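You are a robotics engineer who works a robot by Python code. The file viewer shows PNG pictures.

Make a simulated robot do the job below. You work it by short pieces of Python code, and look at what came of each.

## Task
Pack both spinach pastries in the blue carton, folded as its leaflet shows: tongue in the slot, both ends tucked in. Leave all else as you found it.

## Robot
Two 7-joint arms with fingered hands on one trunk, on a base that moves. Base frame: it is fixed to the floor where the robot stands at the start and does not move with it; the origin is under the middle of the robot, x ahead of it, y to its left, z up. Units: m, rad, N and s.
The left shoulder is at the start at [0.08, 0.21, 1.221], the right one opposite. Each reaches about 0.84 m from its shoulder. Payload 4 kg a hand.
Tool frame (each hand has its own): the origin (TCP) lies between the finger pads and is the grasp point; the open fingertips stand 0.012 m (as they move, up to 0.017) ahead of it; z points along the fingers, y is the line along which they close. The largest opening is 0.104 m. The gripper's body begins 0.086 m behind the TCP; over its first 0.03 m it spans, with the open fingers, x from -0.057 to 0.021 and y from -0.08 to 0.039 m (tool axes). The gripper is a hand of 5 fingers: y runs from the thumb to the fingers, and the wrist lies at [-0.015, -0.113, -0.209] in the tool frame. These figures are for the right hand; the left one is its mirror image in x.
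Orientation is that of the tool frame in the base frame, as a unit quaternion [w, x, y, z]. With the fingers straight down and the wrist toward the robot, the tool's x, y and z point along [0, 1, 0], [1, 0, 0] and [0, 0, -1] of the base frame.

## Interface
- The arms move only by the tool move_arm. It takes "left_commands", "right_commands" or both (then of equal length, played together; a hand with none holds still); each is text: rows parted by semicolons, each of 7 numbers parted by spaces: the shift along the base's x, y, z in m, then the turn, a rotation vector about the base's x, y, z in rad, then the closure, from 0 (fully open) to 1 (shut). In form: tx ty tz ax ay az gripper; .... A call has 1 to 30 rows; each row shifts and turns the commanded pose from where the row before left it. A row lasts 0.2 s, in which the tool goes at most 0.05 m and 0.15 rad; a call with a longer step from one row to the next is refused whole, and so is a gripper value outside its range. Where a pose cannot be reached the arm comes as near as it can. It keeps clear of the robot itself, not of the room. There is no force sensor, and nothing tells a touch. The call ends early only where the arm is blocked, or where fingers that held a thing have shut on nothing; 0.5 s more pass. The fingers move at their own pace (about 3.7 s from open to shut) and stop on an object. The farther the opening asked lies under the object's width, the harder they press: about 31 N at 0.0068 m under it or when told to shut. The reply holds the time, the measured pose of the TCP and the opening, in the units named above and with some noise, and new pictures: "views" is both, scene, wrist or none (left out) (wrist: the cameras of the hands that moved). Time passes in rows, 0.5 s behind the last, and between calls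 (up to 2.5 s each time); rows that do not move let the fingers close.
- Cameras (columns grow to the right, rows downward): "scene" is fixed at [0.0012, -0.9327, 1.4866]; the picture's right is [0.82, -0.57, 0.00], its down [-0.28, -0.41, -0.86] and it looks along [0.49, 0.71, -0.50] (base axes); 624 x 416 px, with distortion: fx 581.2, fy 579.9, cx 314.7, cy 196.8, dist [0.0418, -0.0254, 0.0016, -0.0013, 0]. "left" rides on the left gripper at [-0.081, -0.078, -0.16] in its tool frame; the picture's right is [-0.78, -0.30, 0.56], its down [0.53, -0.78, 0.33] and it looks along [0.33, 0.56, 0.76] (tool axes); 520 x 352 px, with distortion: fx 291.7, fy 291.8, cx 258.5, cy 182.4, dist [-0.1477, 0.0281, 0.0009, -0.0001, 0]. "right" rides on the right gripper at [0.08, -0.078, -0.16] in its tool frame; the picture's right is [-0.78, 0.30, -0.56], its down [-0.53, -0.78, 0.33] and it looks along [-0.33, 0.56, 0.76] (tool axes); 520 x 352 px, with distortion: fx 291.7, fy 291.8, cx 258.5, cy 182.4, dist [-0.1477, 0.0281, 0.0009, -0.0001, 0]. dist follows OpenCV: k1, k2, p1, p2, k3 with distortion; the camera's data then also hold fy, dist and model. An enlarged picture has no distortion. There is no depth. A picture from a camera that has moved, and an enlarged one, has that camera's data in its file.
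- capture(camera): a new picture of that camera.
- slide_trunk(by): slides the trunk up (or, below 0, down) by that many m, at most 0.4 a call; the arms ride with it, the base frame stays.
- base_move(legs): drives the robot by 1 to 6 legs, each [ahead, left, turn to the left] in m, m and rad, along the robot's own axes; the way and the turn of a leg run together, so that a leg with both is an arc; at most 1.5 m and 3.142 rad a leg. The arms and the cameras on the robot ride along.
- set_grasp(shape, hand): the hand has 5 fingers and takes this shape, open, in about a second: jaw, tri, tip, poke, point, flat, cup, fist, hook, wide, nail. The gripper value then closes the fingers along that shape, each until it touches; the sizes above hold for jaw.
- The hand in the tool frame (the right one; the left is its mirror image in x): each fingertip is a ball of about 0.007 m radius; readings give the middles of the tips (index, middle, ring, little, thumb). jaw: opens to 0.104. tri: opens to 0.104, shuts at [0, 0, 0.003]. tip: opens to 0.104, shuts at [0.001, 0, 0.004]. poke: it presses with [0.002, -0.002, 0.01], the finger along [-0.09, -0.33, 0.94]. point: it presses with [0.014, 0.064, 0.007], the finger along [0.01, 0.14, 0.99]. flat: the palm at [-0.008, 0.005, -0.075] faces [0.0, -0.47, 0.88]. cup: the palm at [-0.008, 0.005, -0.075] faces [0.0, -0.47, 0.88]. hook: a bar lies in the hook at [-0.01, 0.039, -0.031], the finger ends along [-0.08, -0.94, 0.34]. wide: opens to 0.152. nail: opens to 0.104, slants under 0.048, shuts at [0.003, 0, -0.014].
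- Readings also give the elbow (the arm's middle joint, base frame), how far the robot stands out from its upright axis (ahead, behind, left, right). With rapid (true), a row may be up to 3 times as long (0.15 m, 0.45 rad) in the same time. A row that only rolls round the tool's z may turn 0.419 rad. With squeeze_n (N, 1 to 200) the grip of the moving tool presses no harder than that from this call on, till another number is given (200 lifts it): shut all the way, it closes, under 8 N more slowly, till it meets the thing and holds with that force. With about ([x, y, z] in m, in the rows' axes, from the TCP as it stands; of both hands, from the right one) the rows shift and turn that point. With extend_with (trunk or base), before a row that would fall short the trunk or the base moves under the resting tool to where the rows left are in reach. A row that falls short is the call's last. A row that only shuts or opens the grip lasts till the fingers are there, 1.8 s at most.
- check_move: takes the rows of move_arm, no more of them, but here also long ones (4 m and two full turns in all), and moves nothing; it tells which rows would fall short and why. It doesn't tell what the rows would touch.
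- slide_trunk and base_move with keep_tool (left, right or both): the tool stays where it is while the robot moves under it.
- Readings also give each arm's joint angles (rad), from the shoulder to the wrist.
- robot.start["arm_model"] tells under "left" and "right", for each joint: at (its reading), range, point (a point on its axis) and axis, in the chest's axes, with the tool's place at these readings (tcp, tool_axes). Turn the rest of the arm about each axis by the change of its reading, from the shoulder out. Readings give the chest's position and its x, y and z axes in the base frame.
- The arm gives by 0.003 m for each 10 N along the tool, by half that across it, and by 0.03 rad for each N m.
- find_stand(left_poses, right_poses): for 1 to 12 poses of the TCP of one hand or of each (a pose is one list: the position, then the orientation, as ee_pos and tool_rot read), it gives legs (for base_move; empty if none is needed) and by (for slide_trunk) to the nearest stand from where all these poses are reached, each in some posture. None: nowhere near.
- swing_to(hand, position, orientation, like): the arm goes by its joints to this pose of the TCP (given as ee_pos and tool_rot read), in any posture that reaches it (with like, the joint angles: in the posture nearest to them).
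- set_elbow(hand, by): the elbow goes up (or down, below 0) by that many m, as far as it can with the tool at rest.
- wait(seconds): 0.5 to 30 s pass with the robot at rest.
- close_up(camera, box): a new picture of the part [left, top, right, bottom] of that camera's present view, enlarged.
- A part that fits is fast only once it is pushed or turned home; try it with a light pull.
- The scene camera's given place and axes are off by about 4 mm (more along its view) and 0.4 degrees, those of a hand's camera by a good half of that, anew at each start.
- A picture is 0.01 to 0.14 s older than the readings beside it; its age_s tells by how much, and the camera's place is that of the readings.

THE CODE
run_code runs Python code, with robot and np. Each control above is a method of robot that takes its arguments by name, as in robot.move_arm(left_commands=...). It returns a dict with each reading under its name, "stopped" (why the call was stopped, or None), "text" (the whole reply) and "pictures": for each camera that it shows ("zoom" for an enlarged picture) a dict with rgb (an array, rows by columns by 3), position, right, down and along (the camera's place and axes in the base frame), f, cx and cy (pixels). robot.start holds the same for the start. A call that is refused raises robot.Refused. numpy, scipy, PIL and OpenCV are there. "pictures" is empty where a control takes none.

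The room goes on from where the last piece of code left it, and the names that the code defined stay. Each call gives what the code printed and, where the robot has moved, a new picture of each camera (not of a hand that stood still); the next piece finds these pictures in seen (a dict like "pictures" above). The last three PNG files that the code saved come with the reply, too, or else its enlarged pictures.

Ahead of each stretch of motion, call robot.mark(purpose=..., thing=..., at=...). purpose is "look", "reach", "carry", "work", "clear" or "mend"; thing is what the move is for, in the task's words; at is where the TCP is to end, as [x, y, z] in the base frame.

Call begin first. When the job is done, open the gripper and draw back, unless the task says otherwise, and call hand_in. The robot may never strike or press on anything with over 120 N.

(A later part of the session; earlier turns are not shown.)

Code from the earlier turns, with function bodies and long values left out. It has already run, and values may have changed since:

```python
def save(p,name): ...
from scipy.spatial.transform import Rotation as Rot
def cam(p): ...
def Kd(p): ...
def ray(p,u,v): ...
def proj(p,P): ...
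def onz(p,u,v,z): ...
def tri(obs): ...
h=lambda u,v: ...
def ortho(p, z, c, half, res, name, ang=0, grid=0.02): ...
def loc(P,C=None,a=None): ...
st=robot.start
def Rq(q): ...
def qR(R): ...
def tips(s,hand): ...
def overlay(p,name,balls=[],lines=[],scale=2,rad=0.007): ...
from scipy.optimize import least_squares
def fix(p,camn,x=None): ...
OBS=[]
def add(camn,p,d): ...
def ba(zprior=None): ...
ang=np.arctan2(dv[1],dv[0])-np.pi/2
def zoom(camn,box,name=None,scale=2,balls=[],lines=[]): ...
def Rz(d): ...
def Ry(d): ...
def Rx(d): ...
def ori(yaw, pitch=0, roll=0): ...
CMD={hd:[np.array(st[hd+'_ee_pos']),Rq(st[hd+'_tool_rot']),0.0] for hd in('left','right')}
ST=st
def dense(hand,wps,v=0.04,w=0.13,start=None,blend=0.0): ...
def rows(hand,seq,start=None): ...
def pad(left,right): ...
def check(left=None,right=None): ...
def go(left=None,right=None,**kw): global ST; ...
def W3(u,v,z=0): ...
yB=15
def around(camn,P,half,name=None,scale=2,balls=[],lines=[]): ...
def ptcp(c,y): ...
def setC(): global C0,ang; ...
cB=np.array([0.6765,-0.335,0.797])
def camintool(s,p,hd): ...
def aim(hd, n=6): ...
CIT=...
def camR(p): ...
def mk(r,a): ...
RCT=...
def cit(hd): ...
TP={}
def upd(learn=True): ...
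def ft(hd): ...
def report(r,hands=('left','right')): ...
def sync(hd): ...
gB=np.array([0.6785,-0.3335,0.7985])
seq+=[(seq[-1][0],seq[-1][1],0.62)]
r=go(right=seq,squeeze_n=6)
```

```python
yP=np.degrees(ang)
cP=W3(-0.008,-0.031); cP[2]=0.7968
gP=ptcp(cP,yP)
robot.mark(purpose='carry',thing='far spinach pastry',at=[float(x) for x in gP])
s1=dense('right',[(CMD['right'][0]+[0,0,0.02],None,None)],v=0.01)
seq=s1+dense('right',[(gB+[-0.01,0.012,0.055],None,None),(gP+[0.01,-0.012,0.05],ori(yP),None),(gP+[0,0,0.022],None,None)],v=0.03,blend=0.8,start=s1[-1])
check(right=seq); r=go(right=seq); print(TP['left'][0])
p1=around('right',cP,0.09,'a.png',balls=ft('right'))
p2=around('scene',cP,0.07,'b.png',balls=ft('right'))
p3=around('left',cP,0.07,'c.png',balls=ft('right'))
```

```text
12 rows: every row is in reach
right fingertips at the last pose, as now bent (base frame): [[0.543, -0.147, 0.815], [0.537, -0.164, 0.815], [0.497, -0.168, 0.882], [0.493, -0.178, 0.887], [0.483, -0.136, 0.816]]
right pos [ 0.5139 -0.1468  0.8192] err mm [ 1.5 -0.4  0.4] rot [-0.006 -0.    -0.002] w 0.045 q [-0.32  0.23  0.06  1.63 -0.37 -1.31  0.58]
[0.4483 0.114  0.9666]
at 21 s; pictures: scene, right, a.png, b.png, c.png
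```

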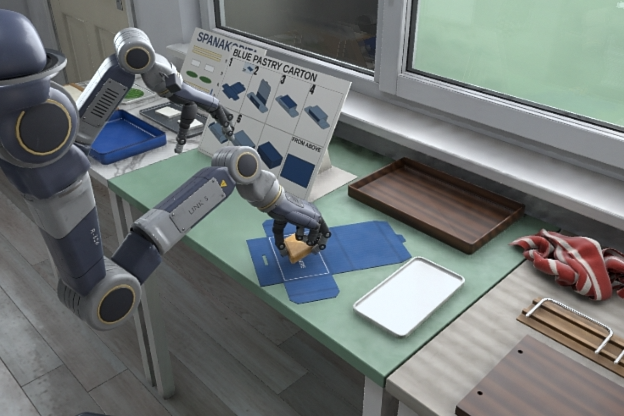

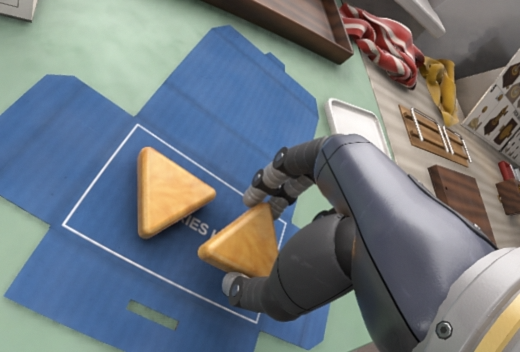

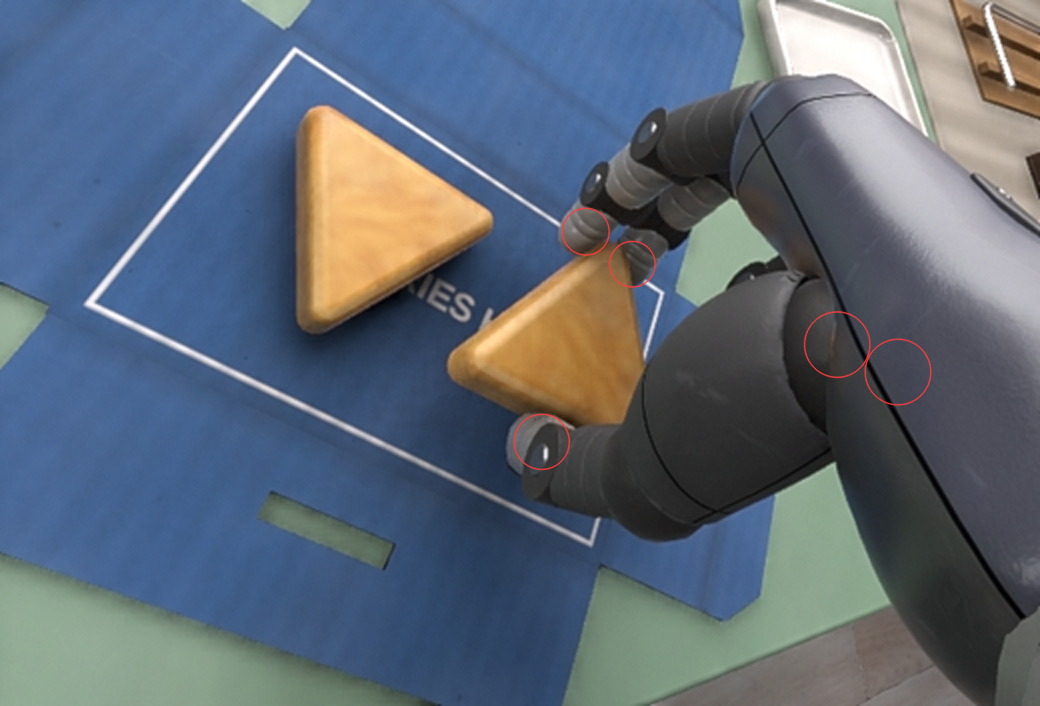

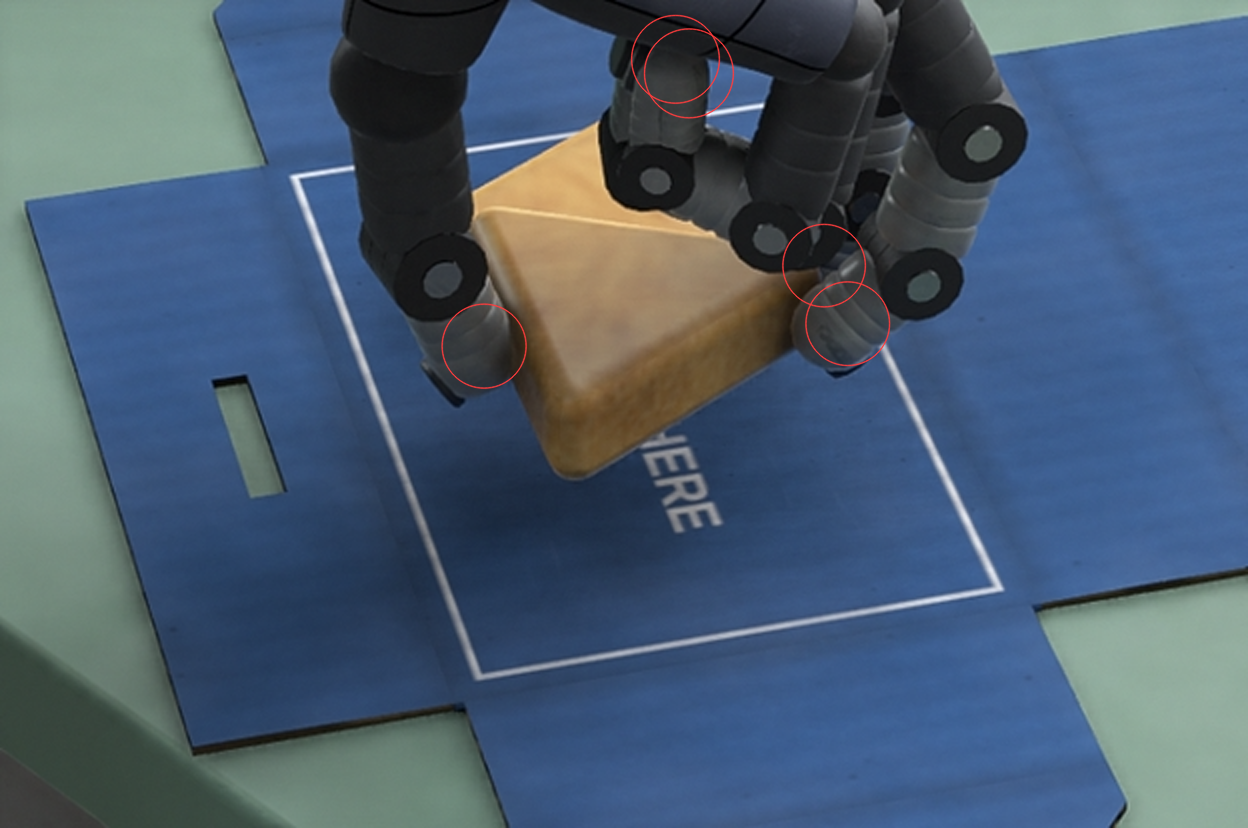

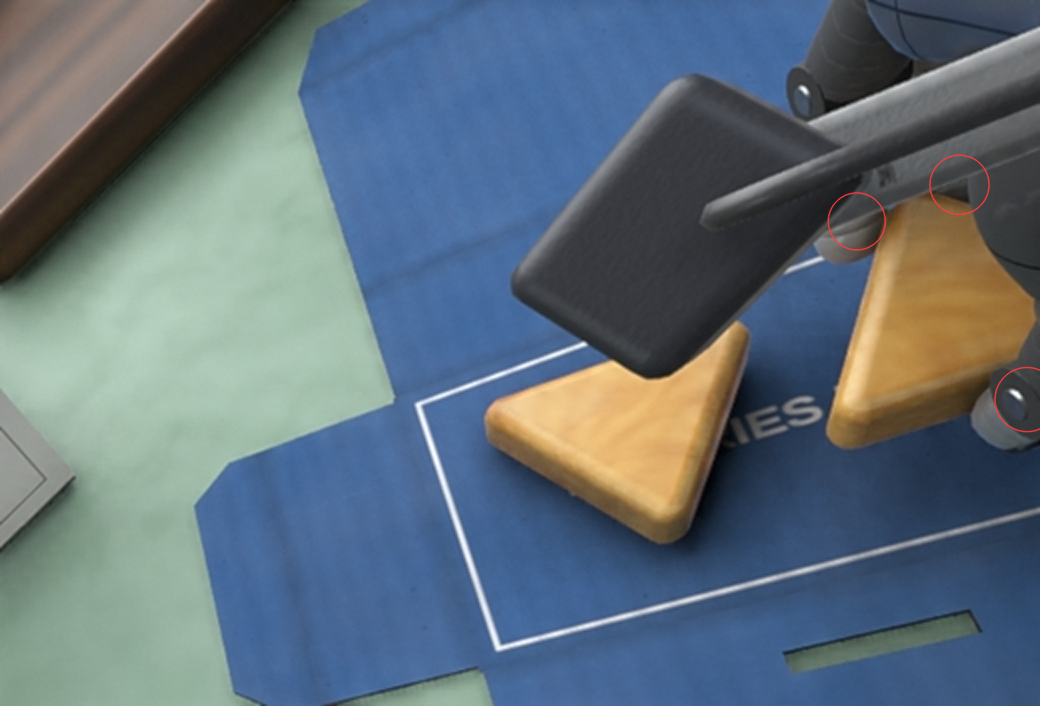

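```python
add('right',p1,{'wFL':(89,304),'wBL':(295,49),'wFR':(591,544),'wBR':(662,293),'endR2':(722,619)})
z0,PT=ba(); setC()
gP=gP+[-0.001,0.002,0]
r=go(right=dense('right',[(gP+[0,0,0.006],None,None)],v=0.008)+dense('right',[(gP,None,None)],v=0.003,start=(gP+[0,0,0.006],CMD['right'][1],CMD['right'][2])))
up=W3(-0.03,-0.02,0.075)
robot.mark(purpose='clear',thing='far spinach pastry',at=[float(x) for x in up])
s1=[(gP,CMD['right'][1],0.42)]
r=go(right=s1+dense('right',[(gP+[0,0,0.03],None,None),(up,None,None)],v=0.02,start=s1[-1],blend=0.5))
def shape(hd,sh):
    global ST
    r=robot.set_grasp(shape=sh,hand=hd); ST={**ST,**r}; CMD[hd][2]=0.0; upd(); print(hd,sh,r[hd+'_fingertips'],r[hd+'_grip_width'])
p2=around('scene',W3(0,0,0.03),0.1,'b.png')
```

```text
{'scene': array([-0.0003, -0.0012,  0.0001, -0.0049,  0.0041,  0.0001]), 'left': array([ 0.0014, -0.0021,  0.0027, -0.0049,  0.0025,  0.0019]), 'right': array([-0.0004, -0.0035, -0.0024,  0.0006,  0.0002, -0.0037])} z 0.7812347455497731 0.00042419814814007695 rms 2.9303241834272287
[ 0.5256 -0.118   0.7812] -19.20748563915126
right pos [ 0.5127 -0.1442  0.7964] err mm [ 1.3  0.2 -0.4] rot [-0.004  0.     0.001] w 0.0443 q [-0.33  0.2   0.06  1.58 -0.38 -1.25  0.62]
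right pos [ 0.4936 -0.1256  0.8569] err mm [2.9 1.4 0.7] rot [-0.005  0.001  0.001] w 0.0608 q [-0.37  0.24  0.03  1.75 -0.4  -1.47  0.61]
at 25 s; pictures: scene, right, b.png
```

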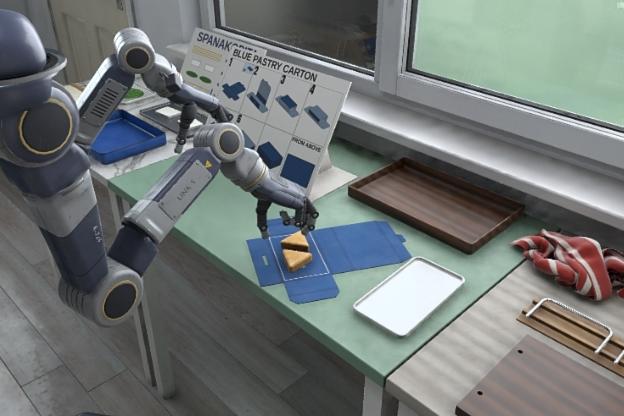

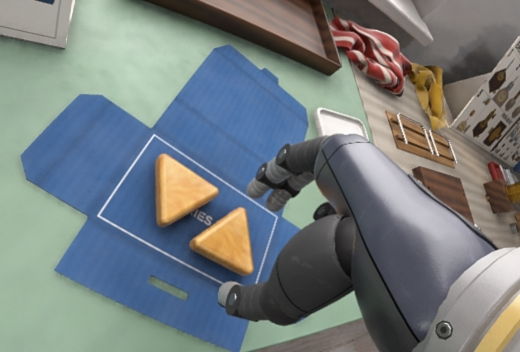

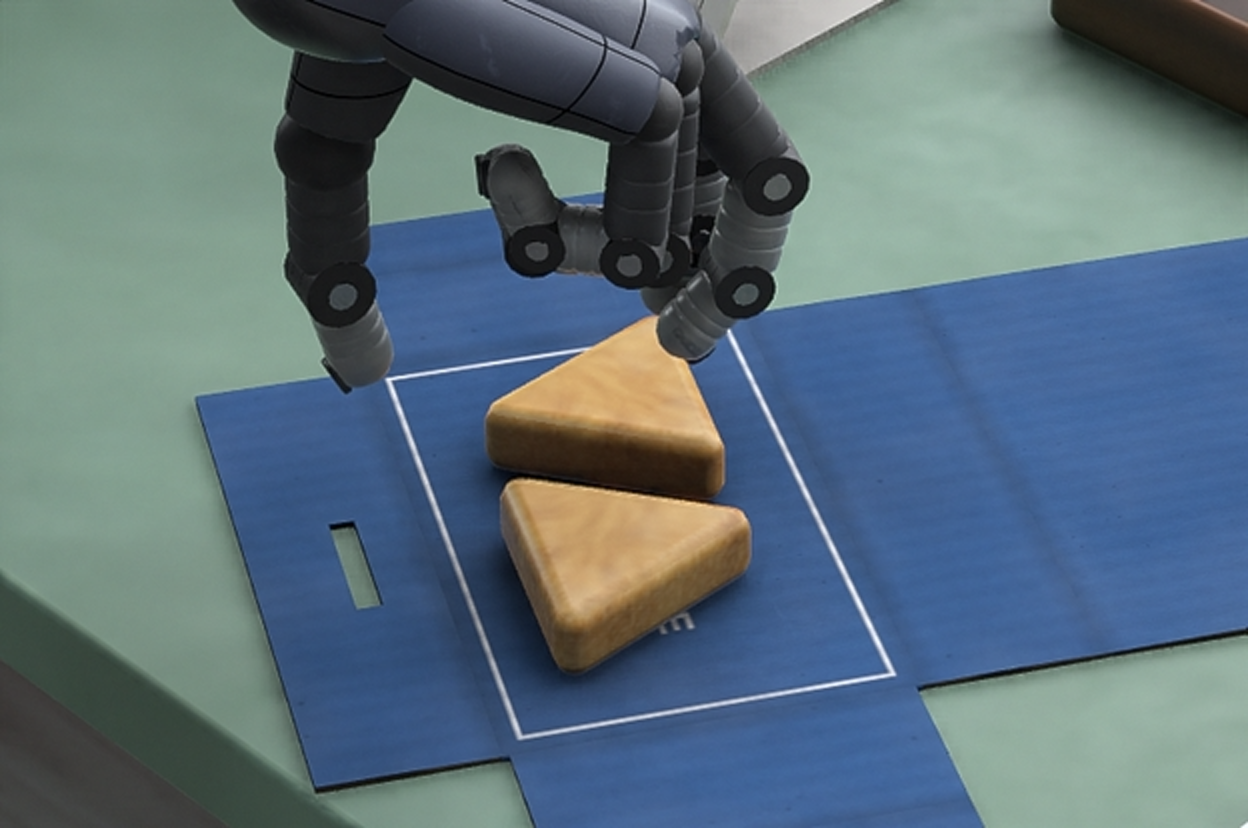

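```python
OBS.pop(); z0,PT=ba(); setC()
Ls=zoom('scene',[180,20,380,210],'a.png')
am=robot.start['arm_model']
def fk(hd,q,s=None):
    s=s or ST; m=am[hd]; Rr=Rot.identity(); t=np.zeros(3); P=[]
    for i in range(7):
        p=np.array(m['point'][i]); a=np.array(m['axis'][i]); P.append(Rr.apply(p)+t)
        Ri=Rot.from_rotvec(a*(q[i]-m['at'][i])); t=t+Rr.apply(p-Ri.apply(p)); Rr=Rr*Ri
    Rc=Rot.from_matrix(np.array(s['chest axes']).T); c=np.array(s['chest position'])
    return Rc.apply(np.array(P))+c, Rc.apply(Rr.apply(m['tcp'])+t)+c, Rc*Rr*Rot.from_matrix(np.array(m['tool_axes']).T)
P,t,Rt=fk('right',ST['right_joint angles']); print(P,t,TP['right'][0],(Rt*TP['right'][1].inv()).as_rotvec()); print(Rt.inv().apply(P-t))
```

```text
{'scene': array([ 0.0003, -0.0011, -0.0016, -0.0044,  0.0043, -0.0009]), 'left': array([ 0.0014, -0.0021,  0.002 , -0.0029,  0.0039, -0.    ]), 'right': array([-0.0011, -0.0015, -0.0017,  0.004 ,  0.0027,  0.002 ])} z 0.7824528500266144 0.0004282747884161247 rms 1.4778485205254497
[ 0.5257 -0.1189  0.7825] -19.223610875455996
[[ 0.0807 -0.21    1.2906]
 [ 0.0807 -0.21    1.2206]
 [ 0.1008 -0.2023  1.1333]
 [ 0.1296 -0.1907  0.9246]
 [ 0.2045 -0.1643  0.9823]
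 [ 0.3798 -0.1023  1.0662]
 [ 0.4197 -0.1163  1.0104]] [ 0.4921 -0.1263  0.8572] [ 0.4936 -0.1256  0.8569] [-0.0002 -0.0025 -0.0009]
[[-0.2159 -0.36   -0.4335]
 [-0.2156 -0.3602 -0.3635]
 [-0.2013 -0.3439 -0.2762]
 [-0.1801 -0.3211 -0.0676]
 [-0.1308 -0.2589 -0.1253]
 [-0.0151 -0.1135 -0.2093]
 [-0.015  -0.0713 -0.1534]]
at 25 s; pictures: a.png
```

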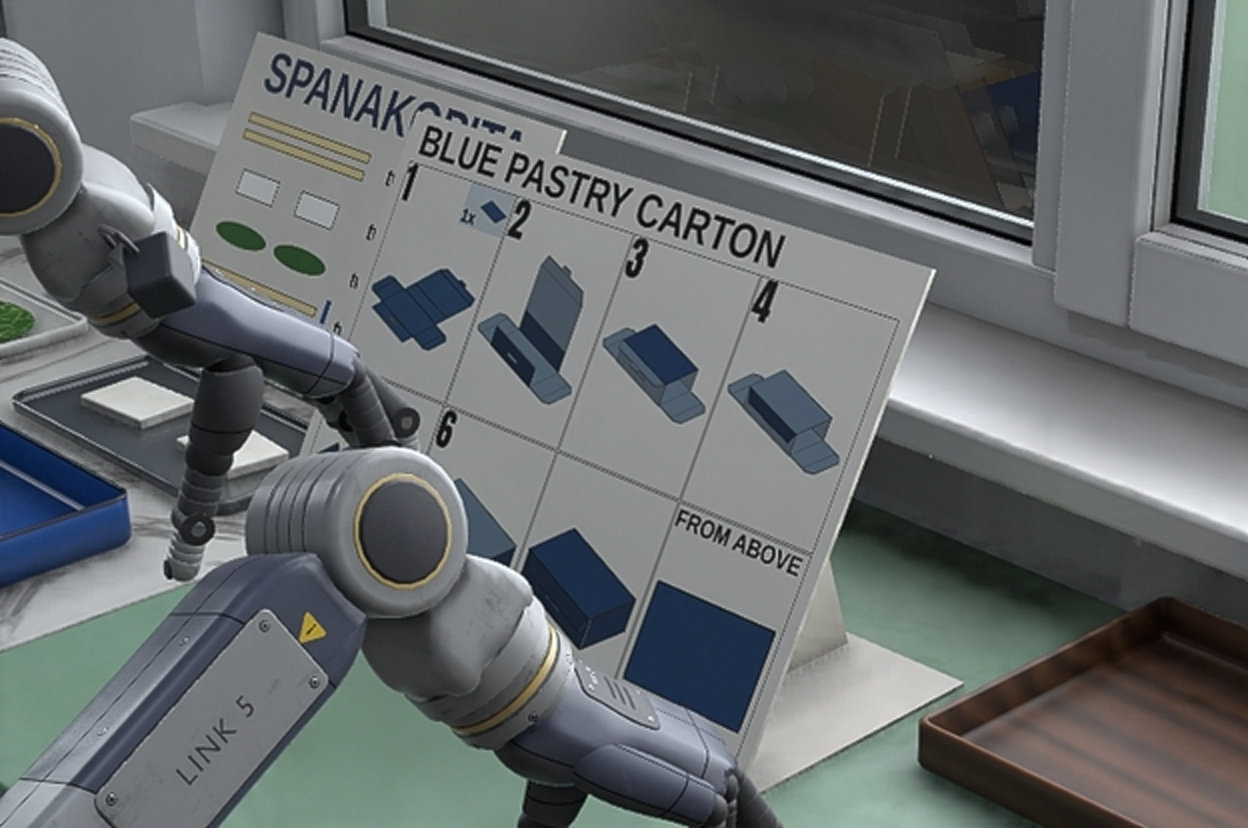

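```python
LB=np.array([0.648,0.037,0.781]); le=Rz(10).apply([0,1,0])
o,w=ray(Ls,*h(932,270)); LT=o+w*((LB-o)@le)/(w@le); print(LT)
def ik(hd,p,Rt,q0):
    q=np.array(q0,float); lo,hi=np.array(am[hd]['range']).T
    def e(q):
        _,t,Rr=fk(hd,q); return np.r_[t-p,0.2*(Rr*Rt.inv()).as_rotvec(),0.002*(q-q0)]
    s=least_squares(e,np.clip(q,lo+1e-3,hi-1e-3),bounds=(lo,hi),max_nfev=30); return s.x,np.linalg.norm(s.fun[:6])
def body(hd,p,Rt,q=None):
    m=np.array([1 if hd=='right' else -1,1,1])
    S=[([0.085,-0.086,-0.171],0.033),([0.05,-0.095,-0.18],0.02),([-0.035,-0.113,-0.209],0.05),([0.005,-0.113,-0.209],0.05),([-0.015,-0.071,-0.153],0.045),([-0.015,-0.04,-0.118],0.03),([0,-0.01,-0.105],0.02),([-0.035,-0.01,-0.1],0.02),([0.005,0.02,-0.088],0.016),([-0.018,0.02,-0.088],0.016),([-0.043,0.015,-0.082],0.015),([0.003,-0.038,-0.085],0.018)]
    out=[(p+Rt.apply(np.array(c)*m),r) for c,r in S]
    if q is not None:
        P,_,_=fk(hd,q); out+=[(P[3]+(P[5]-P[3])*t,0.06-0.015*t) for t in np.linspace(0,0.85,6)]
    return out
def dleaf(c):
    e2=(LT-LB)/np.linalg.norm(LT-LB); d=c-LB
    return np.linalg.norm(d-np.clip(d@le,0,0.42)*le-np.clip(d@e2,0,np.linalg.norm(LT-LB))*e2)
def dtable(c):
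    a=(c-np.array([0.385,0,0]))@Rz(10).apply([1,0,0]); return np.hypot(min(a,0),max(c[2]-0.781,0))
def clear(pl,pr):
    B={};txt=''
    for hd,ps in(('left',pl),('right',pr)):
        q,e=ik(hd,ps[0],ps[1],np.array(ST[hd+'_joint angles'])); B[hd]=body(hd,ps[0],ps[1],q)
        txt+='%s q %s e %.3f leaf %.3f table %.3f\n'%(hd,q.round(2),e,min(dleaf(c)-r for c,r in B[hd]),min(dtable(c)-r for c,r in B[hd]))
    d=min((np.linalg.norm(a-b)-r-s,i,j) for i,(a,r) in enumerate(B['left']) for j,(b,s) in enumerate(B['right']))
    print(txt+' between %.3f %d %d'%d)
def O(yaw,pitch=0,roll=0): return ori(np.degrees(ang)+yaw,pitch,roll)
def at(P,Rt,off): return np.array(P)-Rt.apply(off)
pokeL=np.array([-0.0026,0.0003,0.0034])
for yl,rl in[(-60,0),(-50,-15),(-40,-20)]:
  for yr,rr in[(15,10),(25,10)]:
    Rl=O(yl,10,rl); Rr=O(yr,12,rr); print(yl,rl,yr,rr)
    clear((at(W3(-0.008,0.062,0.007),Rl,pokeL),Rl),(at(W3(-0.1,0.015,0.007),Rr,[0,-0.03,0]),Rr))
```

```text
[0.7924 0.0625 1.0459]
-60 0 15 10
left q [-0.28  0.64  0.04  0.91  0.75 -1.24 -1.28] e 0.000 leaf 0.117 table 0.071
right q [-0.41 -0.1  -0.01  1.76 -0.34 -0.85  0.68] e 0.000 leaf 0.227 table 0.071
 between 0.033 0 0
-60 0 25 10
left q [-0.28  0.64  0.04  0.91  0.75 -1.24 -1.28] e 0.000 leaf 0.117 table 0.071
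right q [-0.38 -0.09  0.06  1.76 -0.08 -0.8   0.34] e 0.000 leaf 0.223 table 0.071
 between 0.040 8 8
-50 -15 15 10
left q [-0.29  0.7   0.16  0.77  0.75 -1.28 -1.09] e 0.000 leaf 0.092 table 0.065
right q [-0.41 -0.1  -0.01  1.76 -0.34 -0.85  0.68] e 0.000 leaf 0.227 table 0.071
 between 0.054 0 0
-50 -15 25 10
left q [-0.29  0.7   0.16  0.77  0.75 -1.28 -1.09] e 0.000 leaf 0.092 table 0.065
right q [-0.38 -0.09  0.06  1.76 -0.08 -0.8   0.34] e 0.000 leaf 0.223 table 0.071
 between 0.064 8 8
-40 -20 15 10
left q [-0.29  0.64  0.15  0.85  0.77 -1.21 -0.91] e 0.000 leaf 0.083 table 0.059
right q [-0.41 -0.1  -0.01  1.76 -0.34 -0.85  0.68] e 0.000 leaf 0.227 table 0.071
 between 0.049 0 0
-40 -20 25 10
left q [-0.29  0.64  0.15  0.85  0.77 -1.21 -0.91] e 0.000 leaf 0.083 table 0.059
right q [-0.38 -0.09  0.06  1.76 -0.08 -0.8   0.34] e 0.000 leaf 0.223 table 0.071
 between 0.064 0 0
at 25 s; pictures: none, as the robot has not moved
```

```python
Rl=O(-48,5,-15); Rr=O(15,12,0)
pl=at(W3(-0.008,0.062,0.022),Rl,pokeL); pr=at(W3(-0.108,0.0,0.025),Rr,[0,-0.03,-0.003])
clear((pl,Rl),(pr,Rr))
robot.mark(purpose='reach',thing='blue carton: base and front wall',at=[float(x) for x in pr])
shape('right','nail'); shape('left','poke')
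sl=dense('left',[(pl+[-0.02,0.03,0.07],Rl,0),(pl,Rl,0)],v=0.025,w=0.14,blend=1)
sr=dense('right',[(pr,Rr,0.56)],v=0.02)
for k in (3,6,9): clear(sl[min(k,len(sl)-1)],sr[min(k,len(sr)-1)])
check(left=sl,right=sr)
```

```text
left q [-0.29  0.73  0.1   0.81  0.68 -1.32 -0.96] e 0.000 leaf 0.101 table 0.080
right q [-0.45 -0.08 -0.05  1.81 -0.5  -1.03  0.68] e 0.000 leaf 0.240 table 0.087
 between 0.041 14 0
right nail [[0.0016, 0.0589, 0.0019], [-0.009, -0.0037, -0.0426], [-0.0241, -0.0071, -0.0548], [-0.0364, -0.0078, -0.0617], [-0.0002, -0.0578, 0.0018]] 0.0993
left poke [[-0.0001, 0.0112, 0.0066], [0.0087, -0.0031, -0.0419], [0.025, -0.0069, -0.0526], [0.0381, -0.0089, -0.0567], [-0.0359, 0.039, -0.0301]] 0.0002
left q [-0.13  0.41 -0.09  1.8   0.32 -1.6  -0.15] e 0.000 leaf 0.193 table 0.168
right q [-0.4   0.11 -0.    1.8  -0.41 -1.32  0.62] e 0.000 leaf 0.242 table 0.123
 between 0.047 11 0
left q [-0.17  0.55 -0.02  1.43  0.6  -1.54 -0.54] e 0.000 leaf 0.151 table 0.158
right q [-0.42  0.03 -0.03  1.81 -0.44 -1.2   0.64] e 0.000 leaf 0.240 table 0.108
 between 0.044 0 0
left q [-0.25  0.69  0.06  1.02  0.69 -1.46 -0.87] e 0.000 leaf 0.119 table 0.123
right q [-0.44 -0.05 -0.04  1.82 -0.49 -1.07  0.67] e 0.000 leaf 0.240 table 0.092
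 between 0.055 14 0
12 rows: every row is in reach
left fingertips at the last pose, as now bent (base frame): [[0.544, -0.067, 0.802], [0.557, -0.042, 0.845], [0.572, -0.03, 0.85], [0.583, -0.023, 0.851], [0.531, -0.099, 0.848]]
right fingertips at the last pose, as now bent (base frame): [[0.51, -0.088, 0.821], [0.439, -0.093, 0.856], [0.433, -0.109, 0.864], [0.43, -0.121, 0.87], [0.395, -0.081, 0.797]]
at 27 s; pictures: scene, right, left
```

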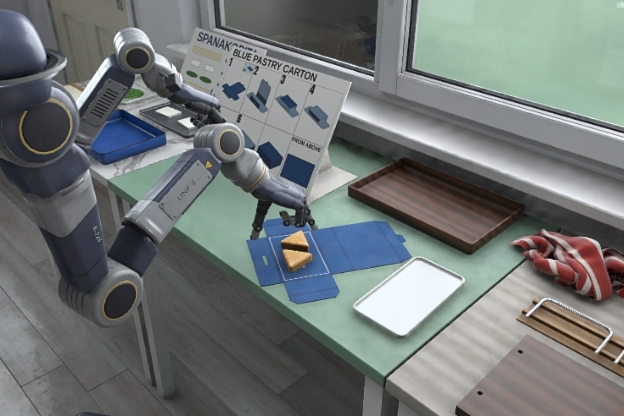

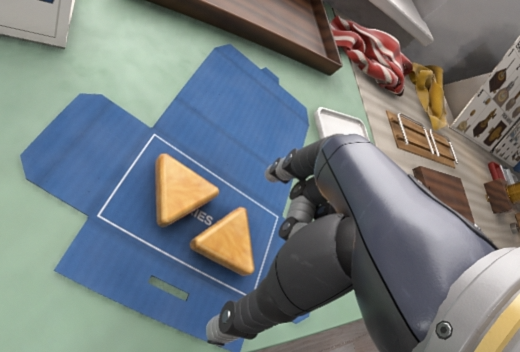

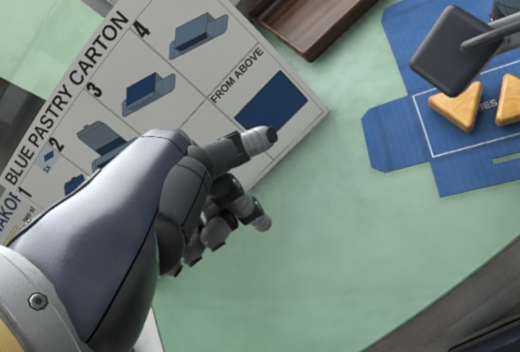

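```python
sl=dense('left',[(pl+[-0.02,0.03,0.07],Rl,0),(pl+[0,0,0.008],Rl,0)],v=0.025,w=0.14,blend=1)
r=go(left=sl,right=sr); print(r['left_fingertips'],r['right_fingertips'])
def look(P,half=0.07,cams=('scene','right','left'),lines=[],balls=True):
    global PIC
    PIC={}
    for cn,nm in zip(cams,'abc'):
        try: PIC[cn]=around(cn,P,half,nm+'.png',balls=list(ft('right'))+list(ft('left')) if balls else [],lines=lines)
        except Exception as e: print(cn,'no view',str(e)[:80])
look(W3(-0.05,0.02,0.04),0.08)
```

```text
left pos [ 0.5424 -0.0563  0.817 ] err mm [ 0.9 -0.4  2. ] rot [ 0.005 -0.004 -0.002] w 0.0002 q [-0.2   0.74 -0.11  0.84  0.8  -1.29 -0.9 ]
right pos [ 0.4537 -0.0842  0.8114] err mm [0.1 1.4 0.6] rot [-0.003  0.001  0.002] w 0.043 q [-0.44 -0.08 -0.06  1.82 -0.51 -1.03  0.68]
[[-0.0018, 0.0011, 0.0034], [0.0101, -0.0031, -0.0468], [0.0244, -0.0066, -0.0552], [0.0364, -0.0088, -0.0623], [-0.0058, -0.0036, -0.0405]] [[0.0014, 0.029, -0.0139], [-0.0088, -0.0043, -0.0485], [-0.0258, -0.0074, -0.0579], [-0.0361, -0.0076, -0.0628], [0.0012, -0.0291, -0.0146]]
at 30 s; pictures: scene, right, left, a.png, b.png, c.png
```

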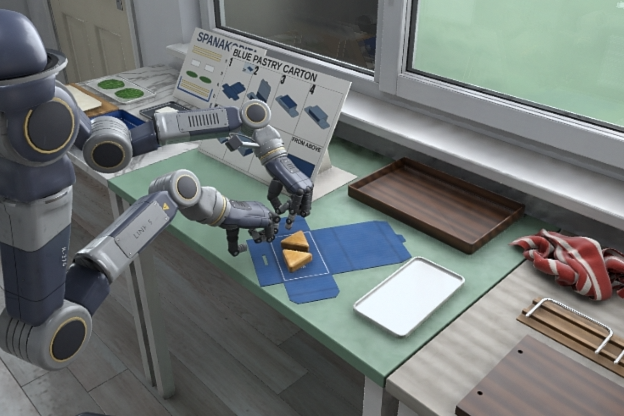

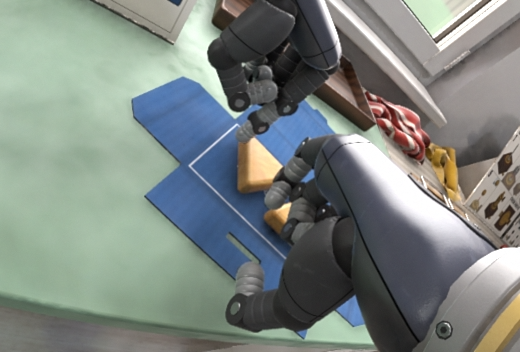

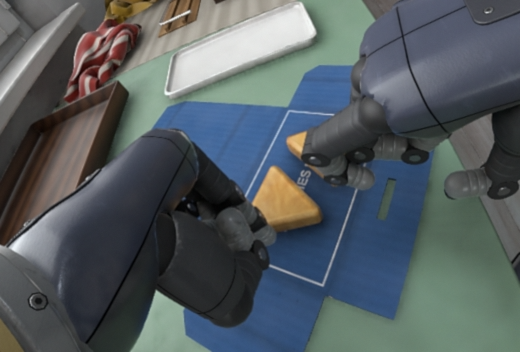

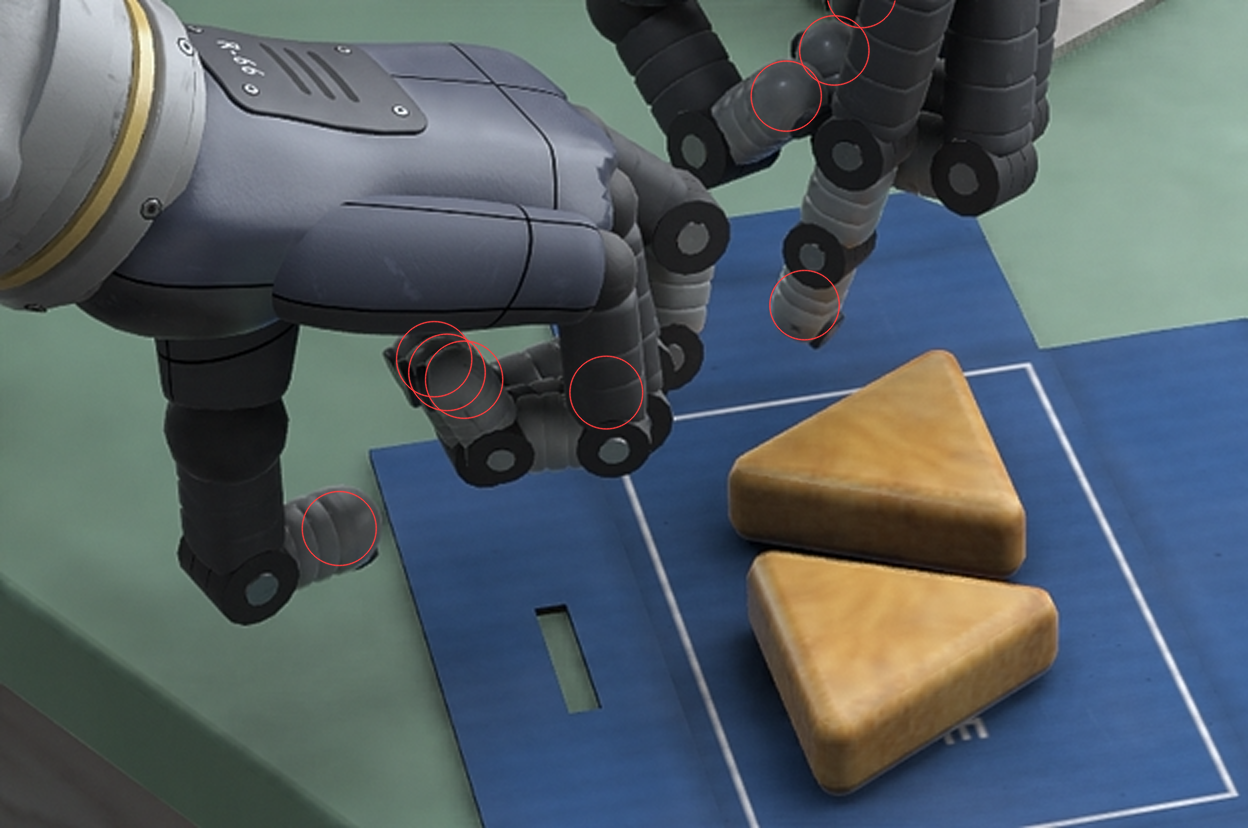

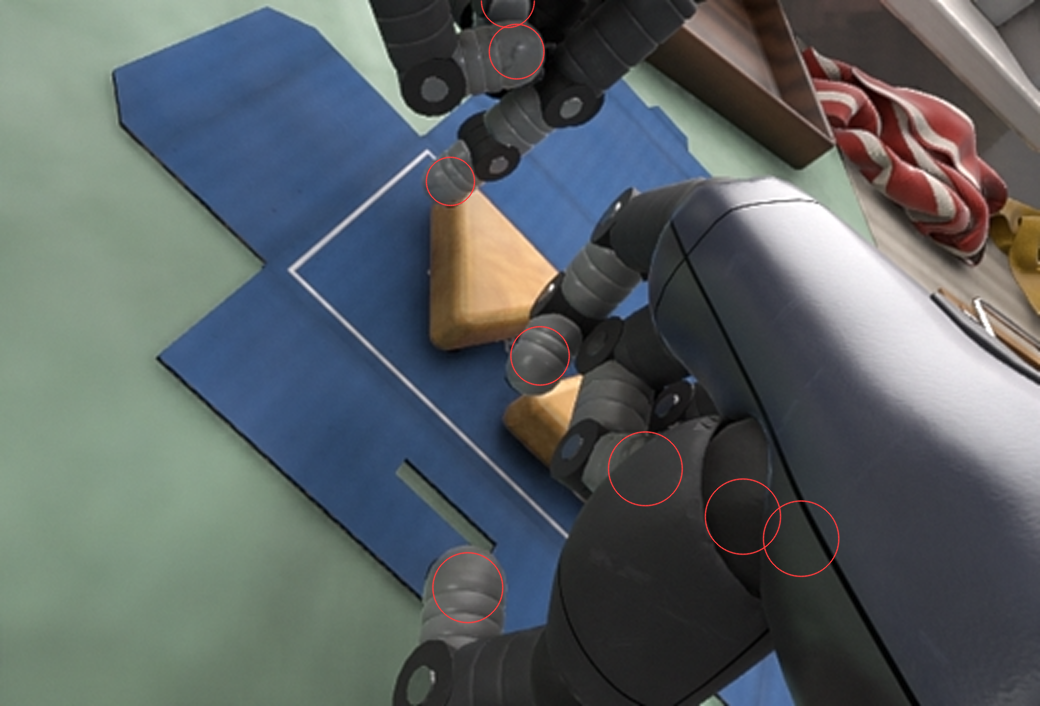

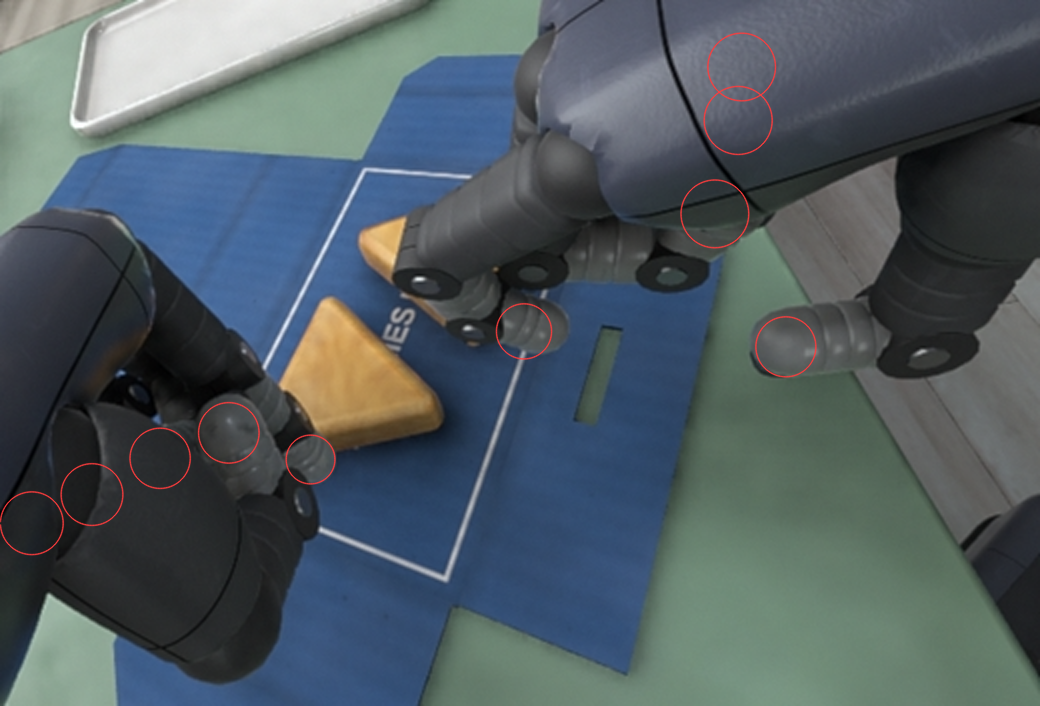

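```python
def tl_(hd,P): return TP[hd][1].inv().apply(np.array(P)-TP[hd][0])
def onplane(p,uv,P0,n):
    o,w=ray(p,*h(*uv)); return o+w*((P0-o)@n)/(w@n)
def toolx(hd,p,uv,x):
    return tl_(hd,onplane(p,uv,TP[hd][0]+TP[hd][1].apply([x,0,0]),TP[hd][1].apply([1,0,0])))
print('thumb IP',toolx('right',PIC['scene'],(262,591),-0.0085),toolx('right',PIC['left'],(928,357),0.0095),tl_('right',tri([(PIC['left'],*h(928,357)),(PIC['right'],*h(421,688))])[0]))
print('idx DIP',tl_('right',tri([(PIC['left'],*h(470,331)),(PIC['right'],*h(545,293))])[0]),'PIP',tl_('right',tri([(PIC['left'],*h(425,285)),(PIC['right'],*h(614,212))])[0]))
print('mid DIP',tl_('right',tri([(PIC['left'],*h(671,275)),(PIC['right'],*h(572,450))])[0]),'PIP',toolx('right',PIC['left'],(533,274),-0.002))
print('little',toolx('right',PIC['scene'],(501,459),-0.045),toolx('right',PIC['scene'],(613,450),-0.048))
print('L idx DIP',tl_('left',tri([(PIC['scene'],*h(812,256)),(PIC['right'],*h(496,163))])[0]),'PIP',tl_('left',tri([(PIC['scene'],*h(846,156)),(PIC['right'],*h(572,106))])[0]),'th IP',tl_('left',tri([(PIC['scene'],*h(694,151)),(PIC['right'],*h(433,89))])[0]),'midPIP',toolx('left',PIC['scene'],(963,179),0.002))
P0=dict(PIC)
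look(ft('right')[4]+[0.02,0,0],0.035,cams=('scene','left'))
p3=around('scene',ft('left')[0],0.03,'c.png',balls=ft('left'))
```

```text
thumb IP [-0.0085 -0.0491 -0.0176] [ 0.0095 -0.0482 -0.0276] [ 0.0074 -0.0513 -0.0227]
idx DIP [ 0.0068  0.0422 -0.0189] PIP [ 0.0098  0.0529 -0.0429]
mid DIP [-0.0029  0.0001 -0.0333] PIP [-0.002   0.0293 -0.0337]
little [-0.045  -0.0079 -0.0495] [-0.048   0.012  -0.0416]
L idx DIP [-0.0088  0.0068 -0.0099] PIP [-0.0128  0.016  -0.034 ] th IP [-0.0096 -0.0223 -0.0256] midPIP [ 0.002   0.0343 -0.0296]
at 30 s; pictures: a.png, b.png, c.png
```

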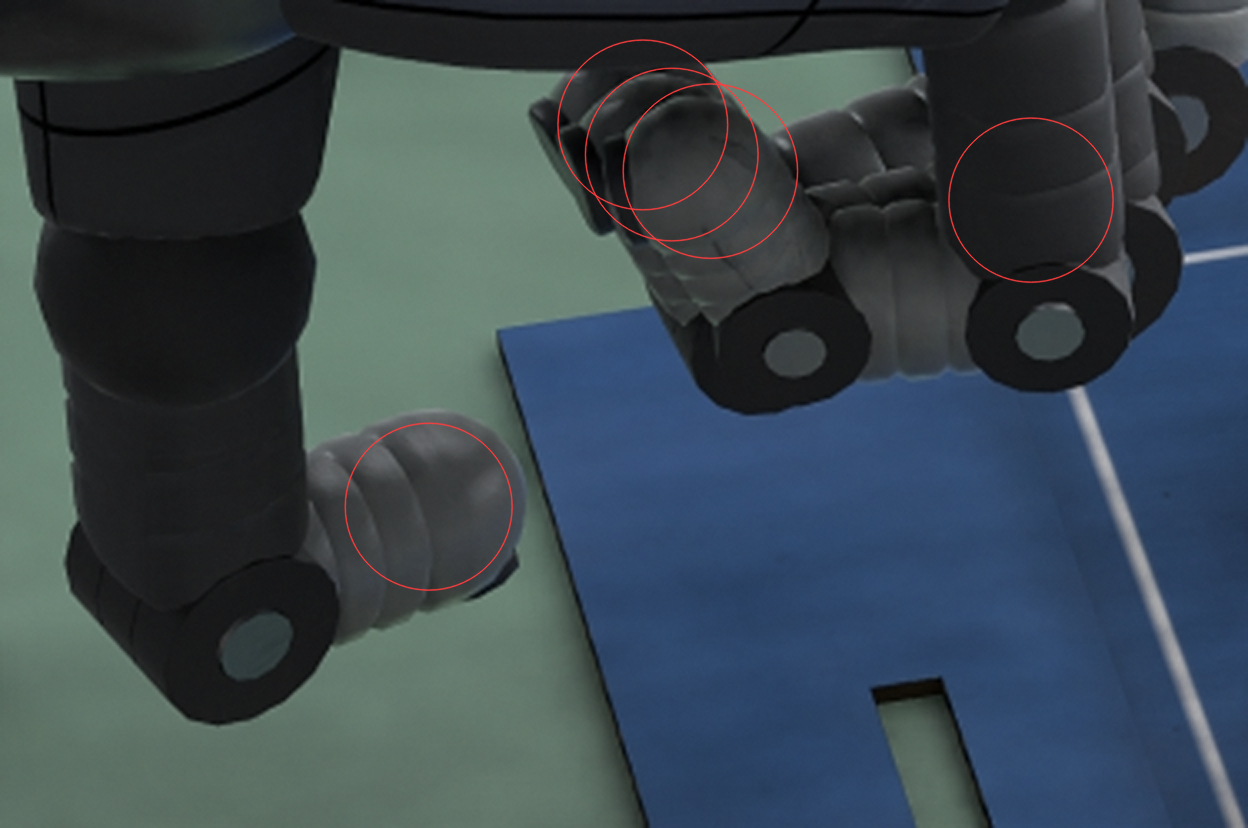

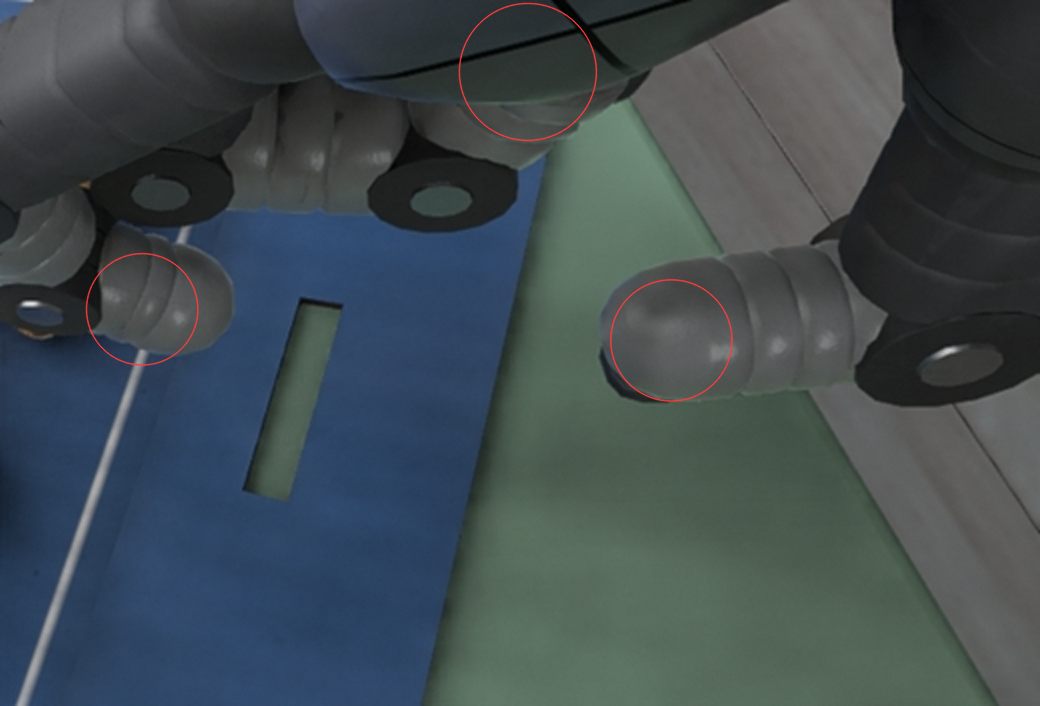

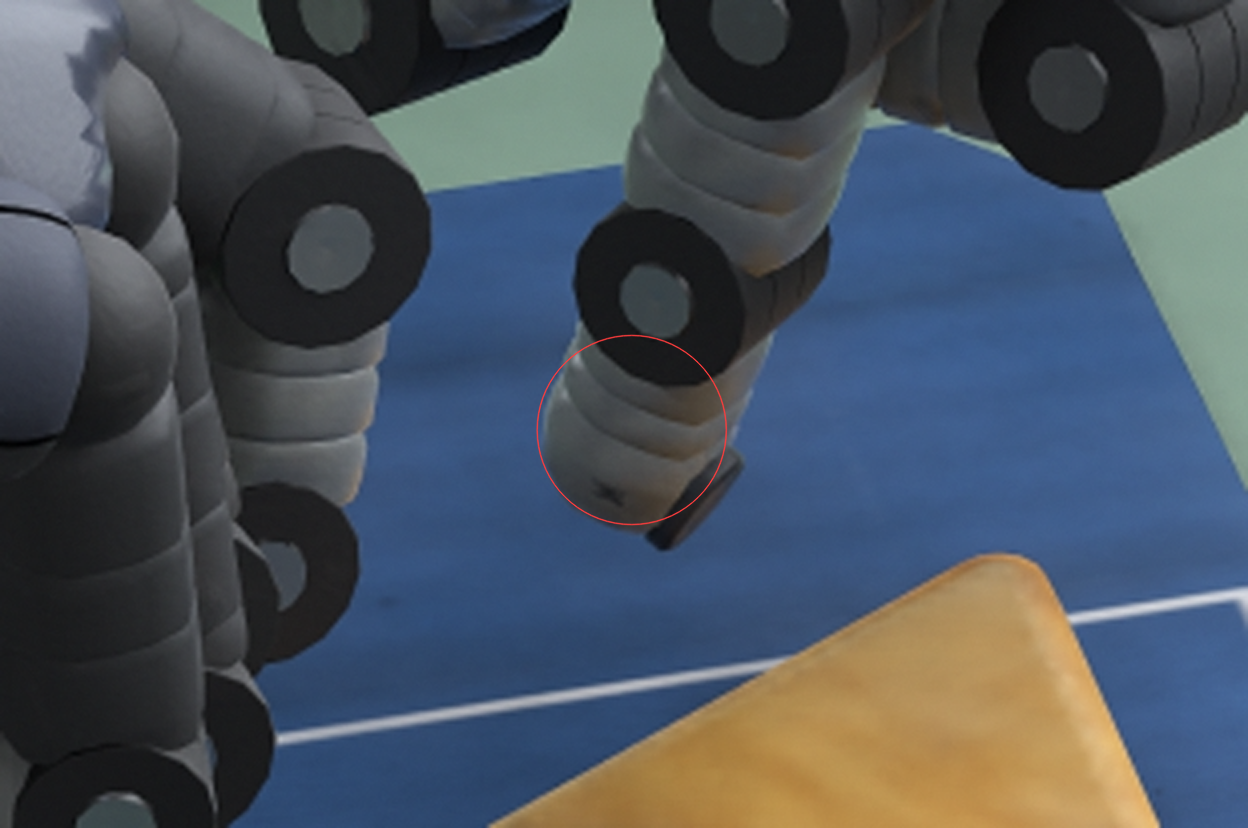

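```python
X,e=tri([(PIC['scene'],*h(516,560)),(PIC['left'],*h(603,360))]); print('nail edge',tl_('right',X),e,toolx('right',PIC['scene'],(516,560),0.0))
pokeL=np.array([-0.002,0.0005,0.0036])
nailT=np.array([0.0005,-0.0225,-0.0055])
Rr=O(8,4,0)
pl=at(W3(-0.008,0.062,0.0045),Rl,pokeL); pr=at(W3(-0.103,0.004,0.003),Rr,nailT)
clear((pl,Rl),(pr,Rr))
robot.mark(purpose='reach',thing='blue carton: hold the base, nail to the front wall',at=[float(x) for x in pr])
s1=dense('left',[(pl+[0,0,0.006],Rl,0)],v=0.007); sl=s1+dense('left',[(pl,Rl,0)],v=0.002,start=s1[-1])
sr=dense('right',[(pr,Rr,0.56)],v=0.006)
r=go(left=sl,right=sr); print(r['left_fingertips'],r['right_fingertips']); print(loc(ft('left')[0]),loc(ft('right')[[0,4]]))
look(W3(-0.055,0.02,0.015),0.05)
```

```text
nail edge [-0.0004 -0.0245 -0.0067] [0.0007, 0.0007] [-0.     -0.0237 -0.006 ]
left q [-0.2   0.73 -0.11  0.76  0.82 -1.24 -0.96] e 0.000 leaf 0.093 table 0.063
right q [-0.44  0.01 -0.06  1.7  -0.48 -1.17  0.77] e 0.000 leaf 0.220 table 0.065
 between 0.029 0 0
left pos [ 0.5421 -0.0567  0.792 ] err mm [ 1.2 -0.8  2.1] rot [ 0.004 -0.002  0.   ] w 0.0002 q [-0.21  0.73 -0.11  0.76  0.82 -1.23 -0.96]
right pos [ 0.4541 -0.0867  0.7816] err mm [ 2.1 -0.5  0.1] rot [ 0.001  0.003 -0.004] w 0.0458 q [-0.44  0.01 -0.07  1.7  -0.48 -1.17  0.77]
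[[-0.0018, 0.0004, 0.0031], [0.0101, -0.0031, -0.0468], [0.0244, -0.0066, -0.0552], [0.0364, -0.0088, -0.0623], [-0.0058, -0.0036, -0.0405]] [[0.0009, 0.03, -0.0143], [-0.0092, -0.004, -0.0472], [-0.0252, -0.0072, -0.0556], [-0.0368, -0.0079, -0.0626], [0.0008, -0.0302, -0.0152]]
[-0.0064  0.0619  0.007 ] [[-0.0496  0.0117  0.0154]
 [-0.1092  0.0035  0.0124]]
at 32 s; pictures: scene, right, left, a.png, b.png, c.png
```

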